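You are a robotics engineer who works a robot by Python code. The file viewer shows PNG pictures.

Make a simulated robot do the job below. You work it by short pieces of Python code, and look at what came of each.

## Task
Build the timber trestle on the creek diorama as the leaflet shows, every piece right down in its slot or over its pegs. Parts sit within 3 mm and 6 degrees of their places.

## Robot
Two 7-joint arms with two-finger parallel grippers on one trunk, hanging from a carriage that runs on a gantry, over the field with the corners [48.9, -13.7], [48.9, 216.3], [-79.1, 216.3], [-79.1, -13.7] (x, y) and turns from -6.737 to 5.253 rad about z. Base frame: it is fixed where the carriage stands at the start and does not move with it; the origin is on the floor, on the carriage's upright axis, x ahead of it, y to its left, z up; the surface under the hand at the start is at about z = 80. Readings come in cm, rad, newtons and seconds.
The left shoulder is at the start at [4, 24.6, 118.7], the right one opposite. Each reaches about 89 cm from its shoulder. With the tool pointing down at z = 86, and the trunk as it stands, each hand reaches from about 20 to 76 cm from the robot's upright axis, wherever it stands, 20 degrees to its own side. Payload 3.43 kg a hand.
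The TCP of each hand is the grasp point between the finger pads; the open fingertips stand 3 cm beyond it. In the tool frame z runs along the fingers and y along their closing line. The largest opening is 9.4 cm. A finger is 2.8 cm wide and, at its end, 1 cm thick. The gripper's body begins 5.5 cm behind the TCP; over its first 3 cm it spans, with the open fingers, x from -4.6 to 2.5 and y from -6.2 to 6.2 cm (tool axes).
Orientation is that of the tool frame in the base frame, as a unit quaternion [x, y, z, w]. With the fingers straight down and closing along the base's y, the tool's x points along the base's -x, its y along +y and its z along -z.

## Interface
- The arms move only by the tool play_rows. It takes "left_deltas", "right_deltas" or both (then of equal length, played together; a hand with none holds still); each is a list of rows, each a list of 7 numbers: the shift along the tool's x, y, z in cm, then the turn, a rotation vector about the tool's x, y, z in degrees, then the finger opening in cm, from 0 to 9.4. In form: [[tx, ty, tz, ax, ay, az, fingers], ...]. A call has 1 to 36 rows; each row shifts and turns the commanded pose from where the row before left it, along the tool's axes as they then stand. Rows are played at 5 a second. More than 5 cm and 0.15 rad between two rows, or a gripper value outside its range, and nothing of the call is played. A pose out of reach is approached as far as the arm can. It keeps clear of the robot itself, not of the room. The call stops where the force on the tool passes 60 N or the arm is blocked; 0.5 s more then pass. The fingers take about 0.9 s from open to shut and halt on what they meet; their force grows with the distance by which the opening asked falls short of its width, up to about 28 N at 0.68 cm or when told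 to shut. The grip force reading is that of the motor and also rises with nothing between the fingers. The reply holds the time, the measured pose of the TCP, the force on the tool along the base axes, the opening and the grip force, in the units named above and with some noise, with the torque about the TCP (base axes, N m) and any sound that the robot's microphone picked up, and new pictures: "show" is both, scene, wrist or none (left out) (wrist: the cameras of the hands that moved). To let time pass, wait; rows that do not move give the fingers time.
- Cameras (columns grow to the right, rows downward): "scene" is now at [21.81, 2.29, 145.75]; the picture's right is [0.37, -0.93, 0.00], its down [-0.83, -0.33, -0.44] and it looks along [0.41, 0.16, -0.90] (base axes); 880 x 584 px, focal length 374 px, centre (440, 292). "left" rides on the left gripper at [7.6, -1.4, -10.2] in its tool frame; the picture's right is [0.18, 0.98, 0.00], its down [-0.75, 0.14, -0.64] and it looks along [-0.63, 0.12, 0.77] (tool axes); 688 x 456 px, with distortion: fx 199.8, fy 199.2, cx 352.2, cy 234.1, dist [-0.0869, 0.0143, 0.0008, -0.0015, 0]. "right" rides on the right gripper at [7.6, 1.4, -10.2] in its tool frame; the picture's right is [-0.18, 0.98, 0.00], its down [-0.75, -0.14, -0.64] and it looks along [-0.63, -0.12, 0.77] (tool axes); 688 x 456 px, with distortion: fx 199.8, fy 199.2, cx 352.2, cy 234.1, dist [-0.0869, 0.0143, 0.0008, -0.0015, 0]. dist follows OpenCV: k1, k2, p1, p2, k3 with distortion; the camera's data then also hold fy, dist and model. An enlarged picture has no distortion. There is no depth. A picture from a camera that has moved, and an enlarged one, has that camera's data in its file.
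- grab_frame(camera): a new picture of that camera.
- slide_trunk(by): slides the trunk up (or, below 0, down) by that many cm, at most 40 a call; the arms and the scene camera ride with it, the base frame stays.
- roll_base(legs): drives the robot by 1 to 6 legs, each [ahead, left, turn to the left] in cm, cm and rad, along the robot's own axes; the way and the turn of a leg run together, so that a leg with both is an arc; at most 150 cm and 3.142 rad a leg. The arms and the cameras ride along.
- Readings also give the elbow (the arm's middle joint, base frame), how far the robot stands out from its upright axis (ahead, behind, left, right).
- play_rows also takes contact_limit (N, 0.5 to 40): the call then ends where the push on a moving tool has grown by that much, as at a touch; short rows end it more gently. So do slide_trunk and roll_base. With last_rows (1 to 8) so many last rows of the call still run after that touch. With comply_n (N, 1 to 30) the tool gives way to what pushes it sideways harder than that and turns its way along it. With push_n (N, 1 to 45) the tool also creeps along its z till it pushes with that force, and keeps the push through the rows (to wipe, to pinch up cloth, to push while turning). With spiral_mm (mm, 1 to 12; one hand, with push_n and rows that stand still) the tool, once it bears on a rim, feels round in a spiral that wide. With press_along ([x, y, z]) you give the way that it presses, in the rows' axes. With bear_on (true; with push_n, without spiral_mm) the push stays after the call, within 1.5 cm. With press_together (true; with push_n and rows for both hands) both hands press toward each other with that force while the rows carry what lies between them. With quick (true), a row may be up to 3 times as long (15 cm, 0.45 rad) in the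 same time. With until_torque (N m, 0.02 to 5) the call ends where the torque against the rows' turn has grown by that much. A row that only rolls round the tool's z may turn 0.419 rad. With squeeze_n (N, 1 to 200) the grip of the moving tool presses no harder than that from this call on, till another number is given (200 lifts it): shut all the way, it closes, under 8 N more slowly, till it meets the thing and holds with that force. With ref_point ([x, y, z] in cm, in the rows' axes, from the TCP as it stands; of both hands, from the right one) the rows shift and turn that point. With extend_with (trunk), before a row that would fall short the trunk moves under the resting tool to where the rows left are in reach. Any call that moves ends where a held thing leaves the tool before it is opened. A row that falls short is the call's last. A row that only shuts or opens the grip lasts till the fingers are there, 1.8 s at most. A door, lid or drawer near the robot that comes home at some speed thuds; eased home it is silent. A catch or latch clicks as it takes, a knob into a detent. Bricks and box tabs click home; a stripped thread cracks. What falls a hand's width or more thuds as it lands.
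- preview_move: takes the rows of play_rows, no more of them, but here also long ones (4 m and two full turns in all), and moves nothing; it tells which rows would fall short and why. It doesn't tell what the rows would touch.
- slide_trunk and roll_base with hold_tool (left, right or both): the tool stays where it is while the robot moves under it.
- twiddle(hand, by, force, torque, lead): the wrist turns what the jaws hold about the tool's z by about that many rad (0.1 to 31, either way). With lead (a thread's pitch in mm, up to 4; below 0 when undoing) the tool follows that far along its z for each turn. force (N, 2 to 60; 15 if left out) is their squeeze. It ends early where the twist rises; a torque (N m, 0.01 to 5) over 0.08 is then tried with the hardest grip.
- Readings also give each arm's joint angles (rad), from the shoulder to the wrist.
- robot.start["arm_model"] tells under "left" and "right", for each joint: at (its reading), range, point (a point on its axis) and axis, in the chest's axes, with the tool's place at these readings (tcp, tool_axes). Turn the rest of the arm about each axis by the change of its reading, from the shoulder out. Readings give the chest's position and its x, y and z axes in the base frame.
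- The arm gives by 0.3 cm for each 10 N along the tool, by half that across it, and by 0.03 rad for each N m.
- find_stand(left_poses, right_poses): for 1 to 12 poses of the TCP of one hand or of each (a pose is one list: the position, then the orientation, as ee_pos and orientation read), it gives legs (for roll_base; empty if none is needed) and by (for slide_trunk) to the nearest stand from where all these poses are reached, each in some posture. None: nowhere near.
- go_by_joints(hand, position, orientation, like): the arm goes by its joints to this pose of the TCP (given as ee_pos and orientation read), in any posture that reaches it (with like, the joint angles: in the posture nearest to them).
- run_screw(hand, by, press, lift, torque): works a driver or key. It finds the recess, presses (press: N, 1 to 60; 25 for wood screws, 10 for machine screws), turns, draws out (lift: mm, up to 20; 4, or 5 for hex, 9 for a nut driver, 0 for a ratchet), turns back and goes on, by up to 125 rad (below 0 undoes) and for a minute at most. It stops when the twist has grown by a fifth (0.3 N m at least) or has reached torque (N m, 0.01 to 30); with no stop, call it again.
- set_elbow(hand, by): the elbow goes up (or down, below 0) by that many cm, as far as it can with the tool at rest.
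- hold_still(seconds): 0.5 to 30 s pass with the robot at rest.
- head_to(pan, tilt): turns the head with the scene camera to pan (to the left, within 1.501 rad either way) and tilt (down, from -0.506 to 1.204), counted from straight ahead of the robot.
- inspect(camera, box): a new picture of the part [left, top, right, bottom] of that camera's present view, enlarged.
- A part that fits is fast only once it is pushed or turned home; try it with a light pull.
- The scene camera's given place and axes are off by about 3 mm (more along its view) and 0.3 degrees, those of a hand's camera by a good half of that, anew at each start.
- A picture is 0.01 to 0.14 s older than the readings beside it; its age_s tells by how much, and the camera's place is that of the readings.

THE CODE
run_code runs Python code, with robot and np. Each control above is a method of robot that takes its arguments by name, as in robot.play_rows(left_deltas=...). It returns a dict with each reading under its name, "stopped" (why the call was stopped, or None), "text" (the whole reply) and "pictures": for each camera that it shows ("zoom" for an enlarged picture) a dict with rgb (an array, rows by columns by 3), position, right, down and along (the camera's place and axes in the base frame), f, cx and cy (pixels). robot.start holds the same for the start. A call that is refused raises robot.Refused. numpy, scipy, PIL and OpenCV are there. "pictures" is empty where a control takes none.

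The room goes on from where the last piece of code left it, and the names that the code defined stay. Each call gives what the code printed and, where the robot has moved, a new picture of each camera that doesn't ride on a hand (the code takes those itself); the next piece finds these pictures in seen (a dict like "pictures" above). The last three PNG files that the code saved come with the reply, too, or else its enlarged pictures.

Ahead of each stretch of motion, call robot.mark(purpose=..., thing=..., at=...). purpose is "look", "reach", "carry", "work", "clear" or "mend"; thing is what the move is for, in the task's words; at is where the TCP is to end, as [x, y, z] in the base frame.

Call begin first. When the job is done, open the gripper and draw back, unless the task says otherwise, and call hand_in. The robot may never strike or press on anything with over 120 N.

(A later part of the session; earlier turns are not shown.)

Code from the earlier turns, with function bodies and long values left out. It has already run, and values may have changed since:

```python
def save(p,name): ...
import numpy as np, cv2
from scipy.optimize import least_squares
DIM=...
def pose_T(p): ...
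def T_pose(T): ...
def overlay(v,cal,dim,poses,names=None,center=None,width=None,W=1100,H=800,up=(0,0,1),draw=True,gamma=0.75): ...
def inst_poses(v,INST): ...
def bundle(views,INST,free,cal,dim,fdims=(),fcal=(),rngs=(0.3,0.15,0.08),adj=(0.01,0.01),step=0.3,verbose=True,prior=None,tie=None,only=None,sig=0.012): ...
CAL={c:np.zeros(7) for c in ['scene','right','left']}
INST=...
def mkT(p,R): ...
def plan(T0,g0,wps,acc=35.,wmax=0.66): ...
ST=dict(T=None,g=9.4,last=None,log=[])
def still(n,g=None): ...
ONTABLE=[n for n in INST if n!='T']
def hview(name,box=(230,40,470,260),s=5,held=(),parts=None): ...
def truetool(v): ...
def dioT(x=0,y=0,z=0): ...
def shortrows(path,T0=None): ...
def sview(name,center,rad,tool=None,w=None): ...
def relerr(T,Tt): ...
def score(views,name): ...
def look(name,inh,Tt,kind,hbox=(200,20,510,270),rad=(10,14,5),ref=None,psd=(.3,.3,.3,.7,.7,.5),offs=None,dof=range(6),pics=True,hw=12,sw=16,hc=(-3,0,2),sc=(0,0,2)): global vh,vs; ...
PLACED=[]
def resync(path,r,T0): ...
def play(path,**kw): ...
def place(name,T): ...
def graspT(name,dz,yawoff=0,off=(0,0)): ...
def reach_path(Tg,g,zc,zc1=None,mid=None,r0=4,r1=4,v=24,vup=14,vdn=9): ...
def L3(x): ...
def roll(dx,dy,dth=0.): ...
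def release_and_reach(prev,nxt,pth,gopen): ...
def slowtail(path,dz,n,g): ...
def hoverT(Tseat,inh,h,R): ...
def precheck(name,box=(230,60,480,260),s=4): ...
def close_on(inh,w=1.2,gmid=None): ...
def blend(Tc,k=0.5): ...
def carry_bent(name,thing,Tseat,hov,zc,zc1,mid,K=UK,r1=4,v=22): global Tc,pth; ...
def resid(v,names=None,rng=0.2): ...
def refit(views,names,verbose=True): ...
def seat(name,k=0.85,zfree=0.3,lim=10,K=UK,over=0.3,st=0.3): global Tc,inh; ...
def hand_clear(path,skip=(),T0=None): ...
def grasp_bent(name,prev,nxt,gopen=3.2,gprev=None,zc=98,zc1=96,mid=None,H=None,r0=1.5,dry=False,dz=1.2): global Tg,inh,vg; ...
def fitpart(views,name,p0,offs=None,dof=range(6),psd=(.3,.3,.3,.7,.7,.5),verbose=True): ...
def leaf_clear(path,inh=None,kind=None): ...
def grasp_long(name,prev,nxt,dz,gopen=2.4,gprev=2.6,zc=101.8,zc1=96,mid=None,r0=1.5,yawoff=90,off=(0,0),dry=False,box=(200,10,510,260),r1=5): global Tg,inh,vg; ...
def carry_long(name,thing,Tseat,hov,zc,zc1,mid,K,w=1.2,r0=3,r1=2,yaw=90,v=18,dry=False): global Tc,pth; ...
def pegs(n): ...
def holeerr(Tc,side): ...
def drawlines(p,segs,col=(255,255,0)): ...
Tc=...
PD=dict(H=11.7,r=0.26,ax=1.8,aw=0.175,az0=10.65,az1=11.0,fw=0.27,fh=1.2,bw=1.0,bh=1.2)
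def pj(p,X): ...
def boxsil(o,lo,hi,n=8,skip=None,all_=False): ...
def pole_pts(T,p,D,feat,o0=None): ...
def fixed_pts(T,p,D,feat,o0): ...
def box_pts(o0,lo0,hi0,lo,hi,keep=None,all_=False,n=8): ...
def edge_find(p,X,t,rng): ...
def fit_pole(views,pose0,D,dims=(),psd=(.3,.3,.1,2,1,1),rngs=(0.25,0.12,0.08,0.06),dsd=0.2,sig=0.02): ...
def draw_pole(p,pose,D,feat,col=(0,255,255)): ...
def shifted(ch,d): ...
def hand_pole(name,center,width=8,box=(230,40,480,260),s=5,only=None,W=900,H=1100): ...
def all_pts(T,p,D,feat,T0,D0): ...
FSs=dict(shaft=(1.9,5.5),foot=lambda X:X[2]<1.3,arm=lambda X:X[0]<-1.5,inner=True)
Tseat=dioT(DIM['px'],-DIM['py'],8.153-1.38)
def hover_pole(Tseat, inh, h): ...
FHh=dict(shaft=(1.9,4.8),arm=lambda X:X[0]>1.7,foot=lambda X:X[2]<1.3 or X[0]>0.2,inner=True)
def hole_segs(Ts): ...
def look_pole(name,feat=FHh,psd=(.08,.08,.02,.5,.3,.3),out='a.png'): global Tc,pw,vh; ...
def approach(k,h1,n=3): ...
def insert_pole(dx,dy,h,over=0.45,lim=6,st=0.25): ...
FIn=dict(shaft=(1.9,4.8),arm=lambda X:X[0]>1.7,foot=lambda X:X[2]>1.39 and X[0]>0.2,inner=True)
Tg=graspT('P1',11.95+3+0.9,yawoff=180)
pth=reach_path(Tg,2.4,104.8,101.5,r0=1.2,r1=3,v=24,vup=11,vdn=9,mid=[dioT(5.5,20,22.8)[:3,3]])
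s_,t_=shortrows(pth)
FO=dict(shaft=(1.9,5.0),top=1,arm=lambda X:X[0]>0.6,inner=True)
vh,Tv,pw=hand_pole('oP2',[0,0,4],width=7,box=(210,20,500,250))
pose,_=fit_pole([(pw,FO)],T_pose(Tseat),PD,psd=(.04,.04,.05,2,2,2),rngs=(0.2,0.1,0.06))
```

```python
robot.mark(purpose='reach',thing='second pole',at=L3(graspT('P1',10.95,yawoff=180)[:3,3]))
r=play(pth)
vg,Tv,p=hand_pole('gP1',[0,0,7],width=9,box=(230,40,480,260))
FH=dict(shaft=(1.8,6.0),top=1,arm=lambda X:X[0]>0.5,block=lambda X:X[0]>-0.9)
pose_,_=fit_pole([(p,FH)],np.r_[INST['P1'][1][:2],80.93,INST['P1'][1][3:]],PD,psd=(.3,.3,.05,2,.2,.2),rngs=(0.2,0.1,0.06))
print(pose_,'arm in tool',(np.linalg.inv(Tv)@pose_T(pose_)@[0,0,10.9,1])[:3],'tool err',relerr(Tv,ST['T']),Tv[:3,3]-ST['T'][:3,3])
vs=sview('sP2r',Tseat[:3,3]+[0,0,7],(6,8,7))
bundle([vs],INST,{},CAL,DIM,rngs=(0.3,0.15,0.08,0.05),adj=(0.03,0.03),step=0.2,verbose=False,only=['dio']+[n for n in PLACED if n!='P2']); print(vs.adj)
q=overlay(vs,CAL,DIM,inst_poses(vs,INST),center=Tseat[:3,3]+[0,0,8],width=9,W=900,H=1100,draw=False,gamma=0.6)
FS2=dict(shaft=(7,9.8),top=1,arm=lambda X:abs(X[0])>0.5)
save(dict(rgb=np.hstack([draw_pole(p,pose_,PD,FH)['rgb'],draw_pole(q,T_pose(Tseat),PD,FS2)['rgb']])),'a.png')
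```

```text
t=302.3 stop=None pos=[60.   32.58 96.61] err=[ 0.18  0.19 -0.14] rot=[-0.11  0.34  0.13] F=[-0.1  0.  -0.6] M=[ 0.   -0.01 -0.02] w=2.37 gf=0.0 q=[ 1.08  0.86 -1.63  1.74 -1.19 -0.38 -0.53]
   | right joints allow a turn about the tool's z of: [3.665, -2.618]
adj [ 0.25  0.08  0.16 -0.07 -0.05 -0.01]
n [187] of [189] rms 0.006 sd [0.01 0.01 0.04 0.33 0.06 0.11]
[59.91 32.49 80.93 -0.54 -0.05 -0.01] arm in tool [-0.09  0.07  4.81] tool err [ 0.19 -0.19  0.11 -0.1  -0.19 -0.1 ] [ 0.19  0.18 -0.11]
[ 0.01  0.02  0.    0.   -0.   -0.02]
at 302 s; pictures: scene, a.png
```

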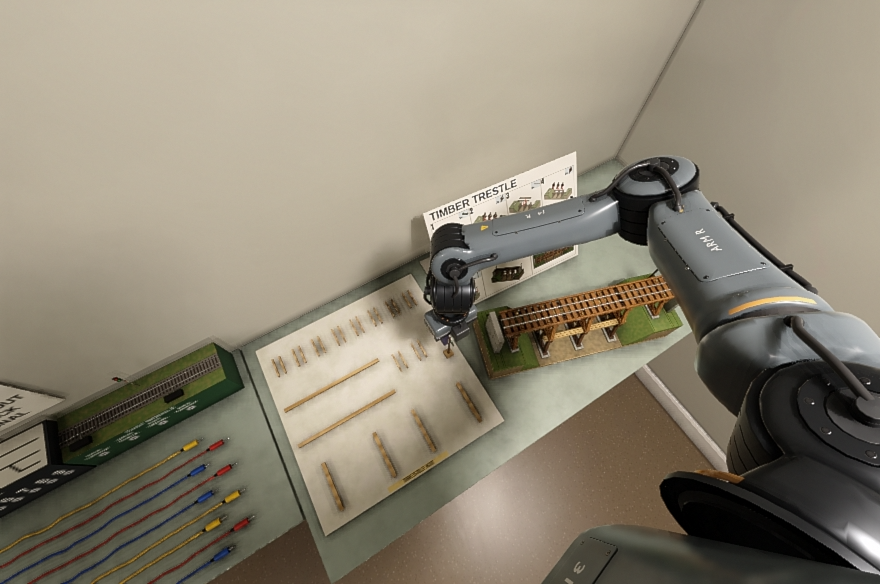

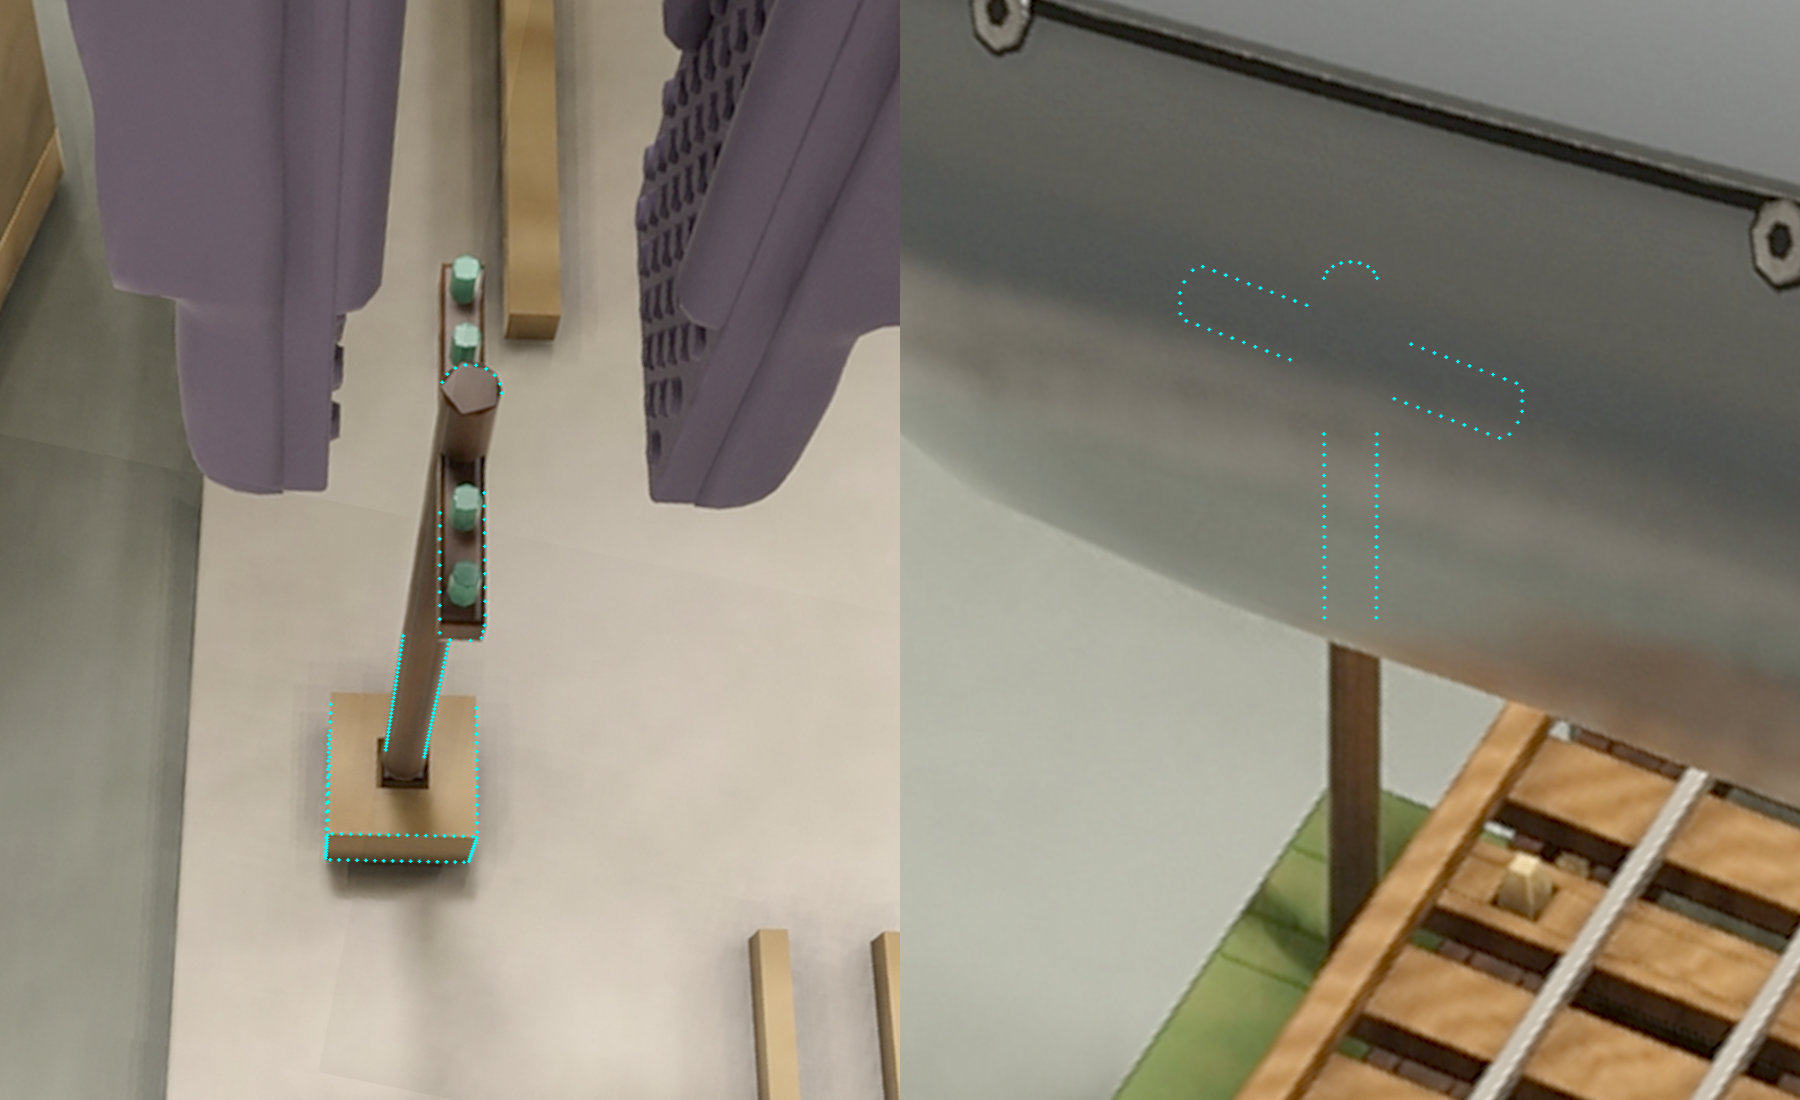

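```python
INST['P1'][1]=np.r_[pose_[:4],0,0]
Tg=ST['T']@mkT([-0.08,0.05,4.72],np.eye(3))
pth=slowtail(plan(ST['T'],2.4,[dict(p=Tg[:3,3]+[0,0,0.6],R=Tg[:3,:3],v=8)]),0.6,2,2.4)
print(hand_clear(pth))
r=play(pth)
vg,Tv,p=hand_pole('gP1b',[0,0,4],width=8)
FH=dict(shaft=(1.8,5.0),top=1,arm=lambda X:X[0]>0.5,block=lambda X:X[0]>-0.9)
pose2,_=fit_pole([(p,FH)],pose_,PD,psd=(.3,.3,.05,1,.2,.2),rngs=(0.2,0.1,0.06))
G=np.linalg.inv(Tv)@pose_T(pose2); ga=(G@[0,0,10.9,1])[:3]; print(pose2,'foot',G[:3,3],'arm',ga)
if abs(ga[1])<0.25 and abs(ga[0])<0.3 and abs(ga[2])<0.4:
    r=play([(ST['T']@mkT([0,0.6*ga[1],0],np.eye(3)),0.0)])
    vg,Tv,p=hand_pole('gP1c',[0,0,5],width=7)
    FH=dict(shaft=(1.8,4.5),arm=lambda X:X[0]>1.7,inner=True)
    pose3,_=fit_pole([(p,FH)],pose2,PD,psd=(.05,.1,.03,1,.5,.2),rngs=(0.1,0.08,0.06))
    G=np.linalg.inv(Tv)@pose_T(pose3); print(pose3,'foot',G[:3,3],'arm',(G@[0,0,10.9,1])[:3])
    save(draw_pole(p,pose3,PD,FH),'a.png')
else: save(draw_pole(p,pose2,PD,FH),'a.png')
```

```text
0.9P1 0.9P1 0.7P1 0.7P1 0.7P1 0.7P1
t=303.9 stop=None pos=[59.73 32.47 92.04] err=[-0.01  0.13  0.01] rot=[-0.11  0.34  0.13] F=[ 0.4  0.5 -1.1] M=[0.   0.   0.04] w=2.37 gf=0.1 q=[ 1.    0.81 -1.66  1.62 -1.08 -0.4  -0.62]
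   | right joints allow a turn about the tool's z of: [3.84, -2.618]
adj [0.25 0.02 0.16 0.02 0.03 0.03]
n [174] of [175] rms 0.009 sd [0.01 0.01 0.04 0.34 0.06 0.12]
[59.92 32.47 80.94 -0.72  0.05 -0.07] foot [ 0.15  0.05 11.  ] arm [0.11 0.06 0.1 ]
t=305.2 stop=None pos=[59.76 32.43 92.02] err=[ 0.02  0.12 -0.01] rot=[-0.11  0.34  0.13] F=[-0.1  0.1 -1.5] M=[-0.02  0.01 -0.01] w=0.76 gf=22.1 q=[ 1.    0.81 -1.66  1.62 -1.08 -0.4  -0.62]
   | right joints allow a turn about the tool's z of: [3.84, -2.618]
adj [0.24 0.04 0.12 0.01 0.05 0.02]
n [64] of [65] rms 0.012 sd [0.04 0.02 0.03 0.87 0.22 0.17]
[59.94 32.49 80.94 -0.83  0.02 -0.06] foot [ 0.13  0.02 11.01] arm [0.09 0.02 0.11]
at 305 s; pictures: scene, a.png
```

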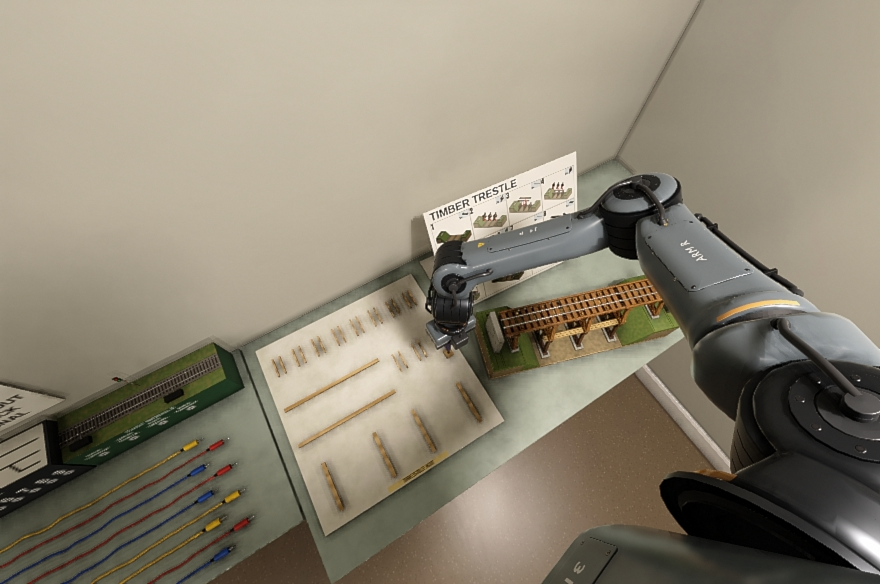

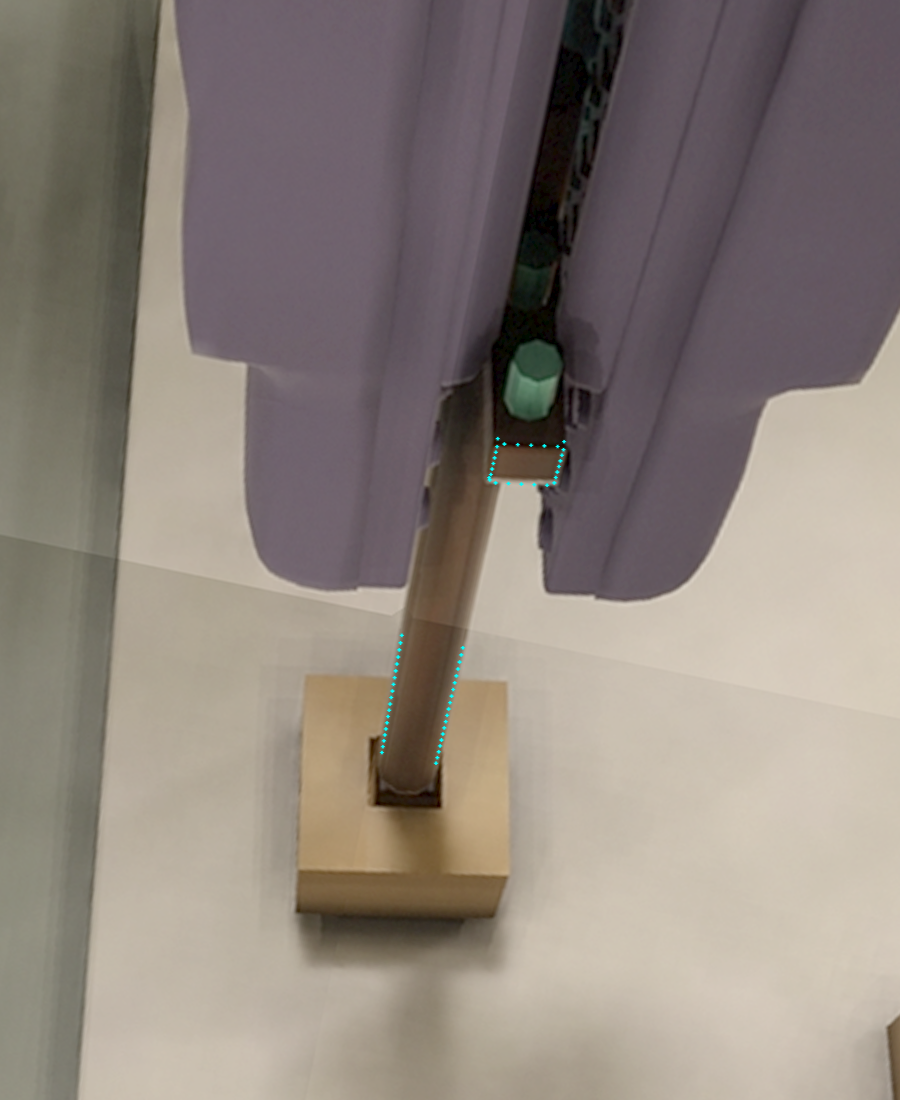

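```python
inh=mkT([0.11,0.02,11.01],np.diag([1,-1,-1.]))
Tseat=dioT(DIM['px'],DIM['py'],8.153-1.38)
Tt=hover_pole(Tseat,inh,2.1+0.9); Tt[:3,3]-=[0.12,0.12,0]
p0=ST['T'][:3,3]; R0=ST['T'][:3,:3]
pth=[(mkT(p0+[0,0,z],R0),0.0) for z in (0.4,1.0,1.8)]
pth+=plan(pth[-1][0],0.0,[dict(p=[p0[0],p0[1],102.4],r=3,v=12,R=R0),dict(p=dioT(5.6,26,22.2)[:3,3],r=3,v=12),dict(p=Tt[:3,3]+[0,0,0.9],R=Tt[:3,:3],r=1,v=10),dict(p=Tt[:3,3],v=5)])
pth=slowtail(pth,0.9,4,0)
for T,g in pth: print(np.round((np.linalg.inv(dioT())@T@inh)[:3,3],2),end=' ')
print(); ONTABLE.remove('P1'); print(hand_clear(pth)); print(leaf_clear(pth)); s_,t_=shortrows(pth); print(len(pth),t_[:100])
```

```text
[ 1.13 32.29  1.1 ] [ 1.13 32.29  1.7 ] [ 1.13 32.29  2.5 ] [ 1.13 32.29  3.18] [ 1.13 32.29  5.17] [ 1.13 32.29  7.54] [ 1.34 31.99  9.81] [ 2.31 30.67 11.  ] [ 3.7  28.76 11.14] [ 4.96 26.76 11.14] [ 5.66 24.82 11.04] [ 5.85 22.87 10.84] [ 5.91 21.51 10.37] [ 5.92 21.35  9.77] [ 5.92 21.35  9.55] [ 5.92 21.35  9.32] [ 5.92 21.35  9.1 ] [ 5.92 21.35  8.87] 
4.2W2 4.4W2 4.7W2 5.2W2 5.9W2 6.5W2 6.8W2 6.5W2 5.0W2 3.7W2 3.1W2 2.4D1 2.0D1 1.6D1 1.5D1 1.5W2 1.3W2 1.1W2
[ 8.9  9.2  9.5  9.9 10.9 12.  13.  13.1 12.5 11.7 11.5 11.7 11.7 11.4 11.3 11.2 11.1 11. ]
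18 every row is in reach
at 305 s; pictures: scene
```

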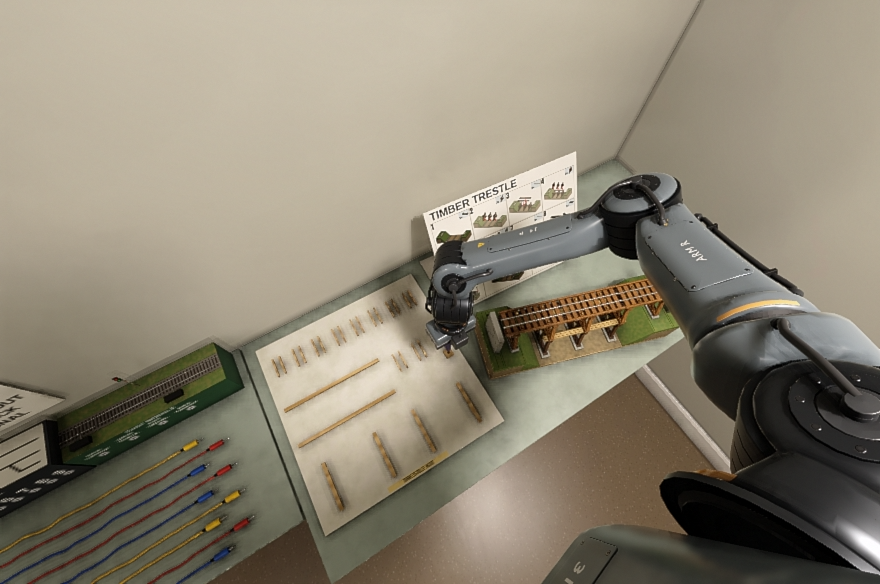

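```python
robot.mark(purpose='carry',thing='second pole',at=L3(hover_pole(Tseat,inh,0)[:3,3]))
r=play(pth)
look_pole('hP1b')
Tv=truetool(vh)
vs=sview('sP1',(Tv@[0,0,8,1])[:3],(5,5,7))
bundle([vs],INST,{},CAL,DIM,rngs=(0.15,0.08,0.05),adj=(0.03,0.03),step=0.2,verbose=False,only=['dio']+[n for n in PLACED if n!='P2']); print(vs.adj)
q=overlay(vs,CAL,DIM,inst_poses(vs,INST),center=(Tv@[0,0,8.5,1])[:3],width=6,W=900,H=1100,draw=False,gamma=0.6)
save(drawlines(draw_pole(q,T_pose(Tc),PD,FSs),hole_segs(Tseat)),'b.png')
```

```text
t=309.3 stop=None pos=[ 61.1   20.47 100.11] err=[ 0.07  0.01 -0.09] rot=[0.05 0.34 0.4 ] F=[ 0.9  0.2 -0.4] M=[0.   0.02 0.  ] w=0.76 gf=22.2 q=[ 1.07  1.16 -1.56  1.79 -1.18 -0.28 -0.49]
   | right joints allow a turn about the tool's z of: [3.491, -2.618]
adj [ 0.18  0.07 -0.04  0.12  0.33  0.13]
n [139] of [151] rms 0.014 sd [0.01 0.01 0.02 0.46 0.11 0.1 ]
err [-0.09  0.24  2.13  0.24  0.38  0.2 ] in tool [ 0.07  0.04 11.01] tool err [ 0.09 -0.35 -0.02  0.33 -0.35 -0.32]
[-0.    0.02 -0.02 -0.   -0.01 -0.05]
at 309 s; pictures: scene, a.png, b.png
```

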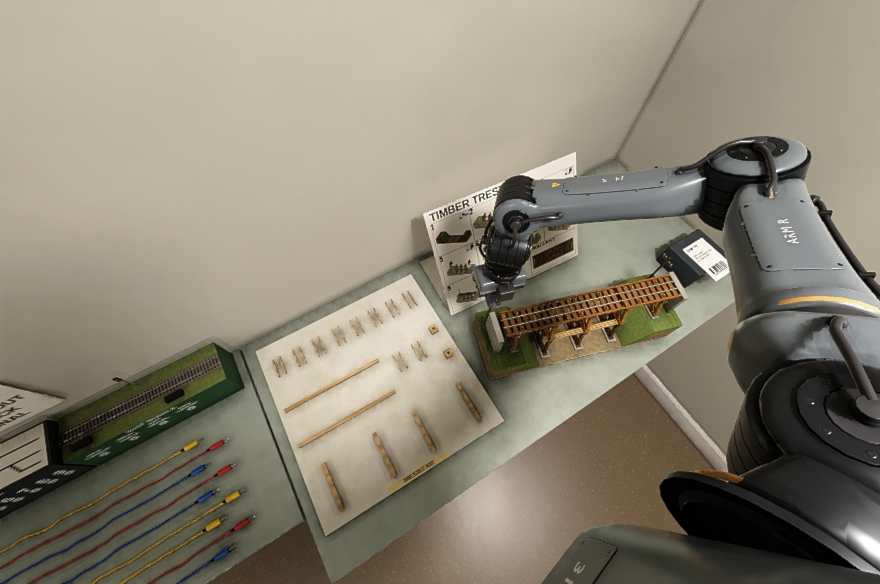

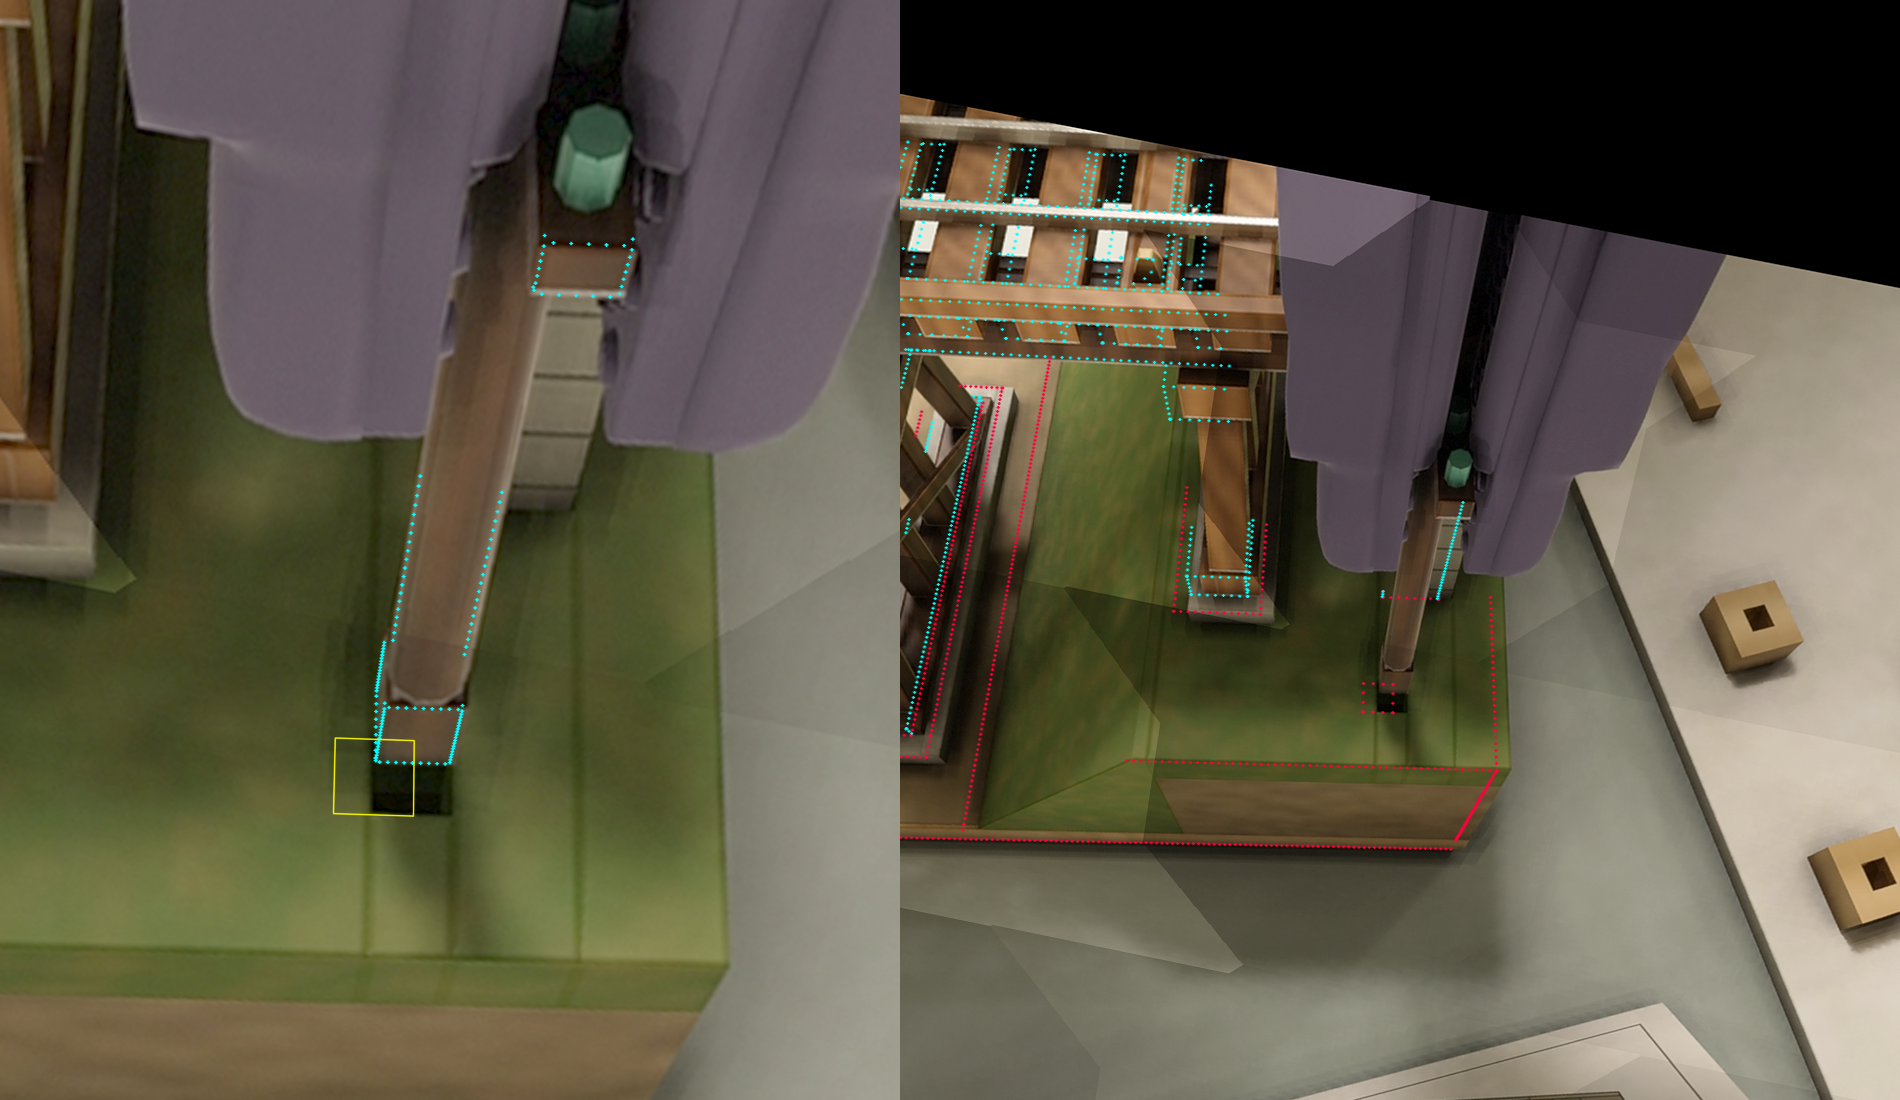

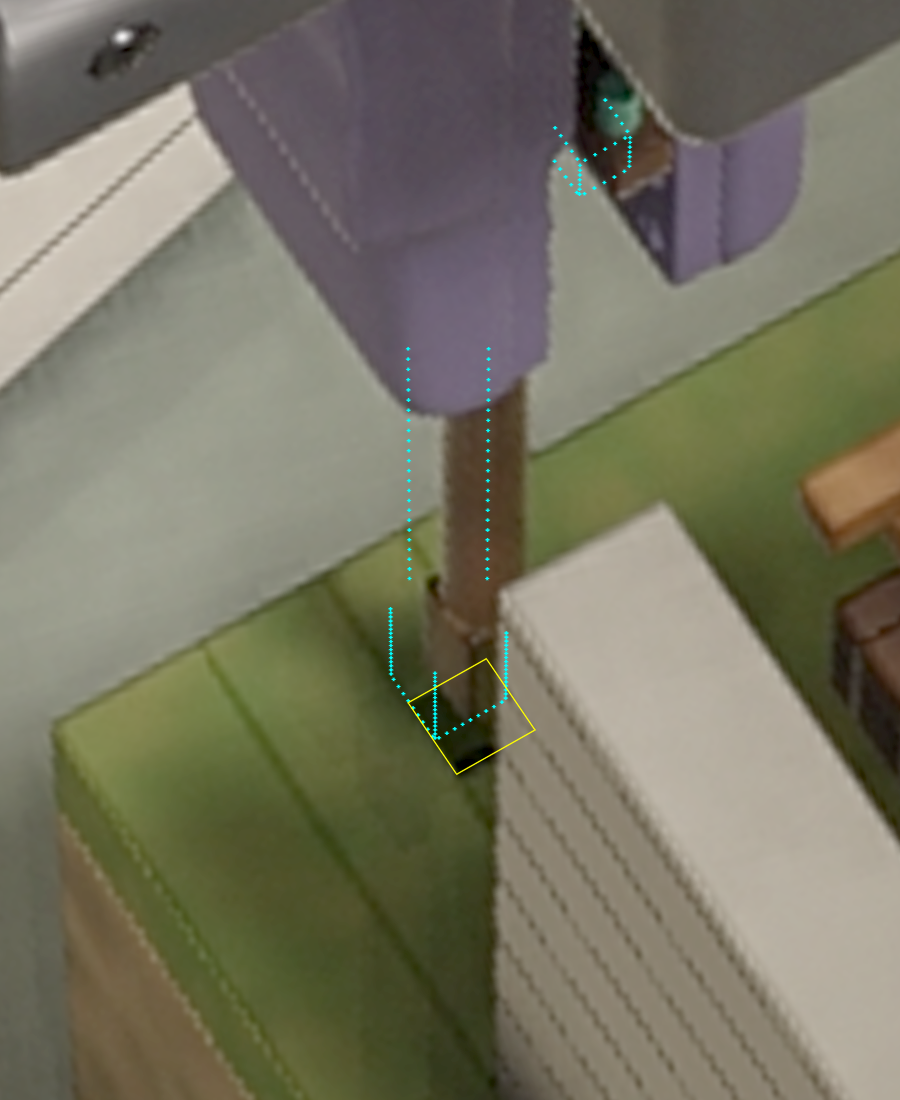

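```python
def realign(v,start,only,rngs=(0.15,0.1,0.06,0.05)):
    v.adj=np.array(start,float); bundle([v],INST,{},CAL,DIM,rngs=rngs,adj=(0.03,0.03),step=0.2,verbose=False,only=only); print('adj',v.adj)
realign(vh,np.zeros(6),['dio'],rngs=(0.25,0.15,0.08))
realign(vh,vh.adj,['dio']+[n for n in PLACED if n!='P2'],rngs=(0.08,0.05))
Tv=truetool(vh)
pw=overlay(vh,CAL,DIM,inst_poses(vh,INST),center=(Tv@[0,0,7.5,1])[:3],width=6,W=900,H=1100,up=-Tv[:3,0],draw=False,gamma=0.6)
FSs2=dict(shaft=(1.9,4.5),foot=lambda X:X[2]<1.3 and X[1]>0.2 and X[0]>0.2,arm=lambda X:X[0]<-1.6,inner=True)
pose,_=fit_pole([(pw,FHh)],T_pose(Tv@inh),PD,psd=(.08,.08,.02,.5,.3,.3),rngs=(0.08,0.06,0.05))
Tc=pose_T(pose); print('hand only err',relerr(Tc,Tseat),'in tool',(np.linalg.inv(Tv)@Tc)[:3,3],'tool err',relerr(Tv,ST['T']))
pose,_=fit_pole([(pw,FHh),(q,FSs2)],pose,PD,psd=(.1,.1,.1,.5,.3,.3),rngs=(0.08,0.06,0.05))
Tc=pose_T(pose); print('both err',relerr(Tc,Tseat),'in tool',(np.linalg.inv(Tv)@Tc)[:3,3])
save(dict(rgb=np.hstack([drawlines(draw_pole(pw,pose,PD,FHh),hole_segs(Tseat))['rgb'],drawlines(draw_pole(q,pose,PD,FSs),hole_segs(Tseat))['rgb']])),'a.png')
save(overlay(vh,CAL,DIM,inst_poses(vh,INST),center=(Tv@[-2,0,9,1])[:3],width=20,W=1000,H=1100,up=-Tv[:3,0]),'b.png')
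```

```text
adj [-0.04 -0.11  0.07  0.33  0.12 -0.02]
adj [-0.01 -0.12  0.07  0.35  0.16 -0.01]
n [139] of [151] rms 0.014 sd [0.01 0.01 0.02 0.45 0.11 0.1 ]
hand only err [-0.08  0.35  1.95  0.07  0.65  0.2 ] in tool [ 0.07  0.04 11.01] tool err [ 0.15 -0.49  0.15  0.15 -0.61 -0.32]
n [141, 70] of [151, 87] rms 0.014 sd [0.01 0.01 0.03 0.27 0.06 0.09]
both err [-0.05  0.34  2.06  0.1   0.73  0.02] in tool [ 0.11  0.04 10.9 ]
at 309 s; pictures: a.png, b.png
```

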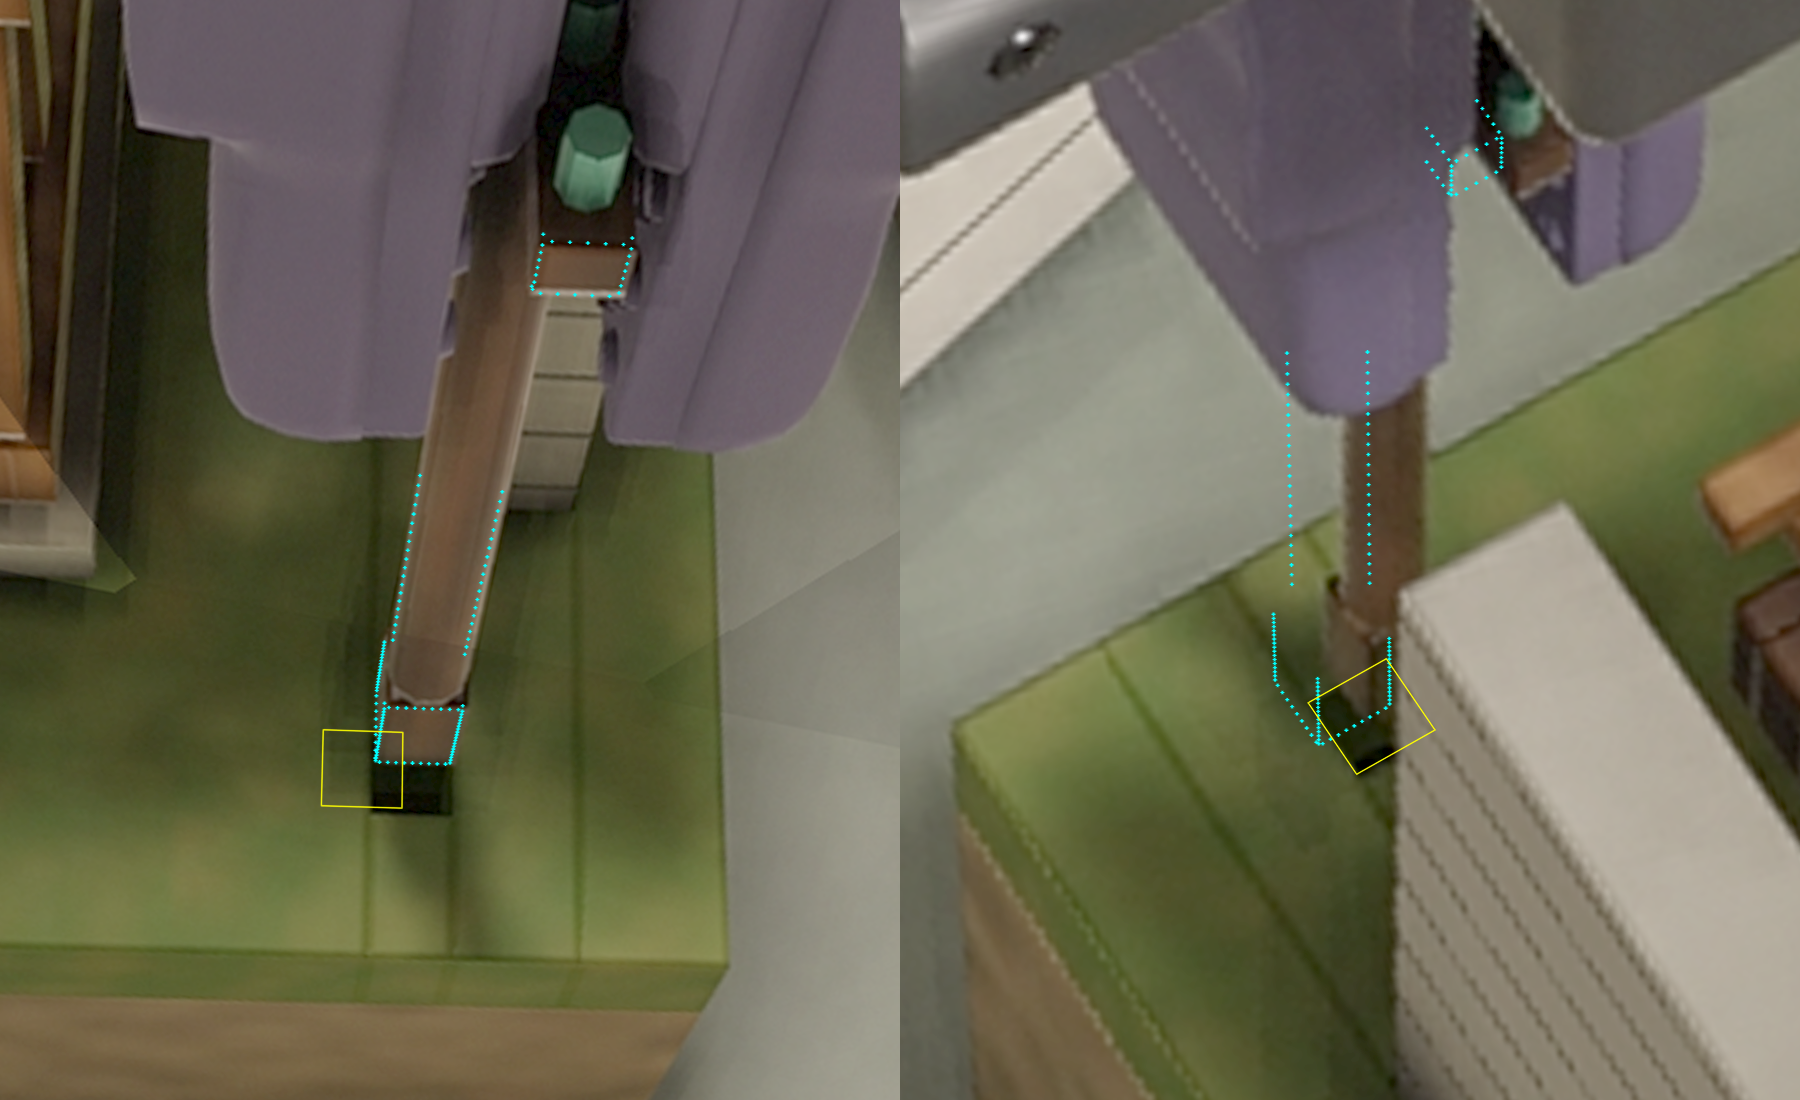

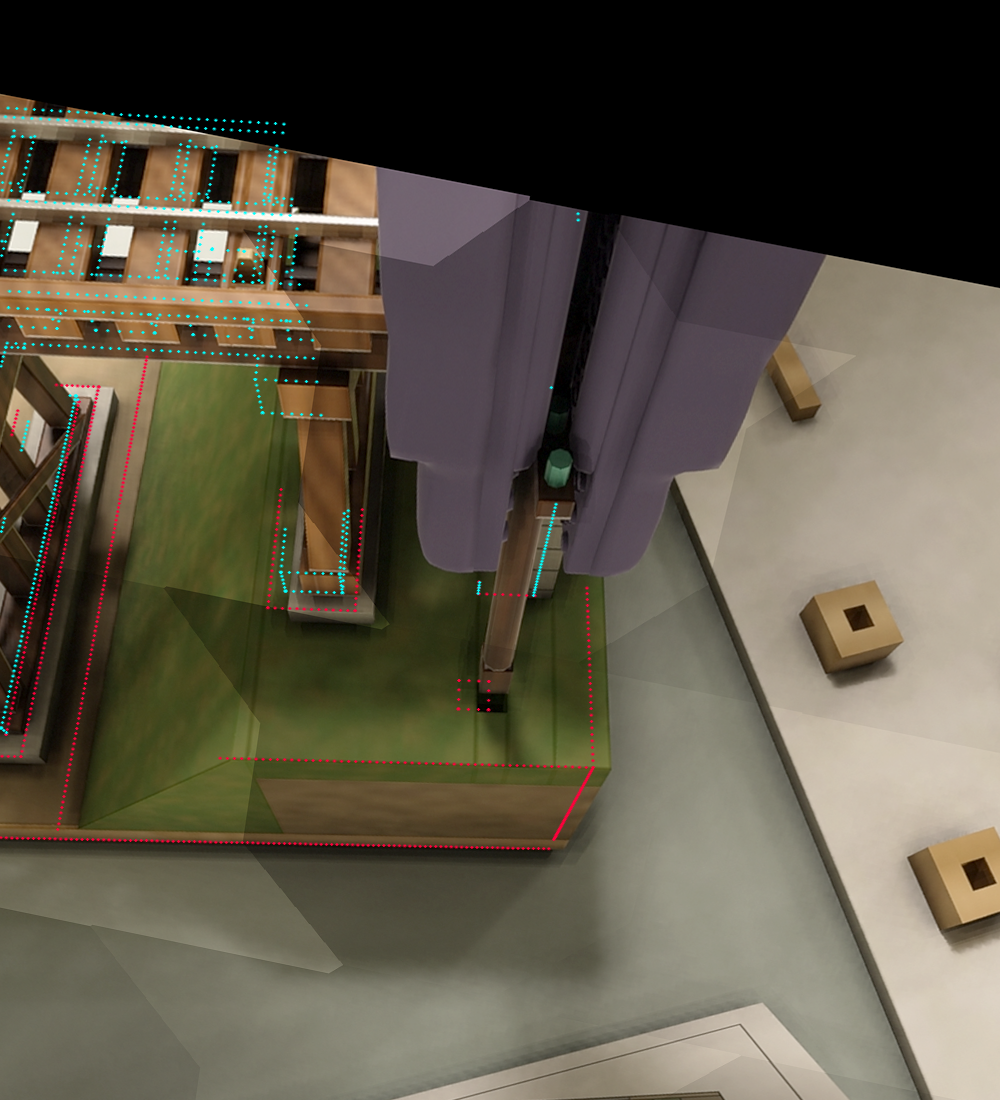

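```python
old=vh
vh=hview('hP1c',box=(210,20,500,250),s=5); vh.adjsd=(0.25,0.3)
print(old.tool[:3,3],vh.tool[:3,3],ST['T'][:3,3],vh.adj)
Tv=truetool(vh); print(relerr(Tv,ST['T']))
save(overlay(vh,CAL,DIM,inst_poses(vh,INST),center=(Tv@[-2,-4,9,1])[:3],width=36,W=1800,H=1100,up=-Tv[:3,0]),'b.png')
```

```text
[ 61.31  20.83 100.14] [ 61.31  20.83 100.14] [ 61.03  20.46 100.2 ] [0. 0. 0. 0. 0. 0.]
[ 0.16 -0.44  0.07 -0.02 -0.29 -0.43]
at 309 s; pictures: b.png
```

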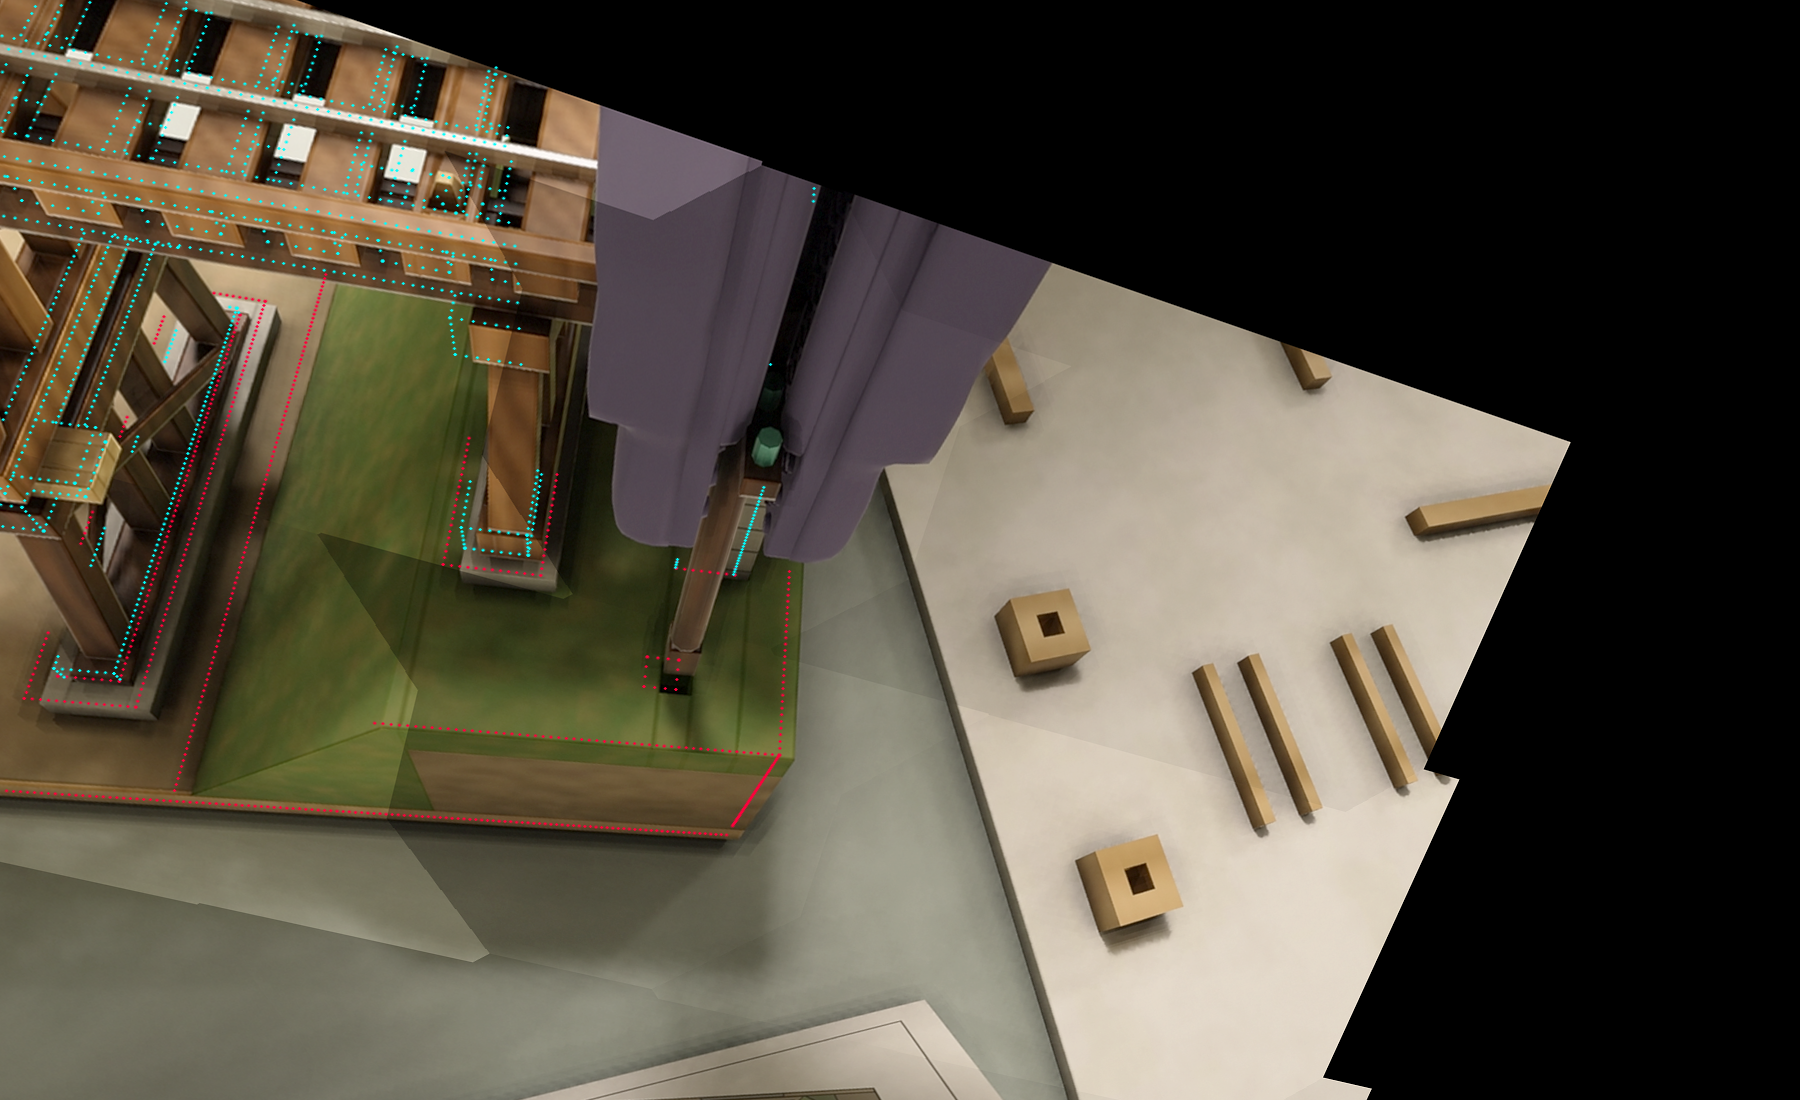

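```python
def adj_to(v,T):
    def f(a):
        v.adj=np.array(a); return relerr(truetool(v),T)
    s=least_squares(f,np.zeros(6)); v.adj=s.x; return s.x
a0=adj_to(vh,vh.read); print(a0)
vh.adjsd=(0.6,0.4)
realign(vh,a0,['dio']+[n for n in PLACED if n!='P2'],rngs=(0.15,0.1,0.08,0.05))
Tv=truetool(vh)
pw=overlay(vh,CAL,DIM,inst_poses(vh,INST),center=(Tv@[0,0,7.5,1])[:3],width=6,W=900,H=1100,up=-Tv[:3,0],draw=False,gamma=0.6)
pose,_=fit_pole([(pw,FHh)],T_pose(Tv@inh),PD,psd=(.08,.08,.02,.5,.3,.3),rngs=(0.08,0.06,0.05))
Tc=pose_T(pose); print('hand only err',relerr(Tc,Tseat),'in tool',(np.linalg.inv(Tv)@Tc)[:3,3],'tool err',relerr(Tv,ST['T']))
pose,_=fit_pole([(pw,FHh),(q,FSs2)],pose,PD,psd=(.1,.1,.1,.5,.3,.3),rngs=(0.08,0.06,0.05))
Tc=pose_T(pose); print('both err',relerr(Tc,Tseat),'in tool',(np.linalg.inv(Tv)@Tc)[:3,3])
save(dict(rgb=np.hstack([drawlines(draw_pole(pw,pose,PD,FHh),hole_segs(Tseat))['rgb'],drawlines(draw_pole(q,pose,PD,FSs),hole_segs(Tseat))['rgb']])),'a.png')
save(overlay(vh,CAL,DIM,inst_poses(vh,INST),center=(Tv@[-2,0,9,1])[:3],width=20,W=1000,H=1100,up=-Tv[:3,0]),'b.png')
```

```text
[ 0.41 -0.02  0.03  0.05 -0.01 -0.05]
adj [ 0.32  0.04  0.02  0.01 -0.   -0.05]
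n [140] of [151] rms 0.015 sd [0.01 0.01 0.02 0.44 0.11 0.1 ]
hand only err [-0.11 -0.05  2.05 -0.18  0.35  0.33] in tool [ 0.07  0.04 11.01] tool err [ 0.06 -0.13  0.06 -0.05 -0.3  -0.4 ]
n [138, 82] of [151, 87] rms 0.011 sd [0.01 0.01 0.02 0.27 0.06 0.09]
both err [-0.11 -0.04  2.03 -0.14  0.26  0.35] in tool [ 0.07  0.03 11.02]
at 309 s; pictures: a.png, b.png
```

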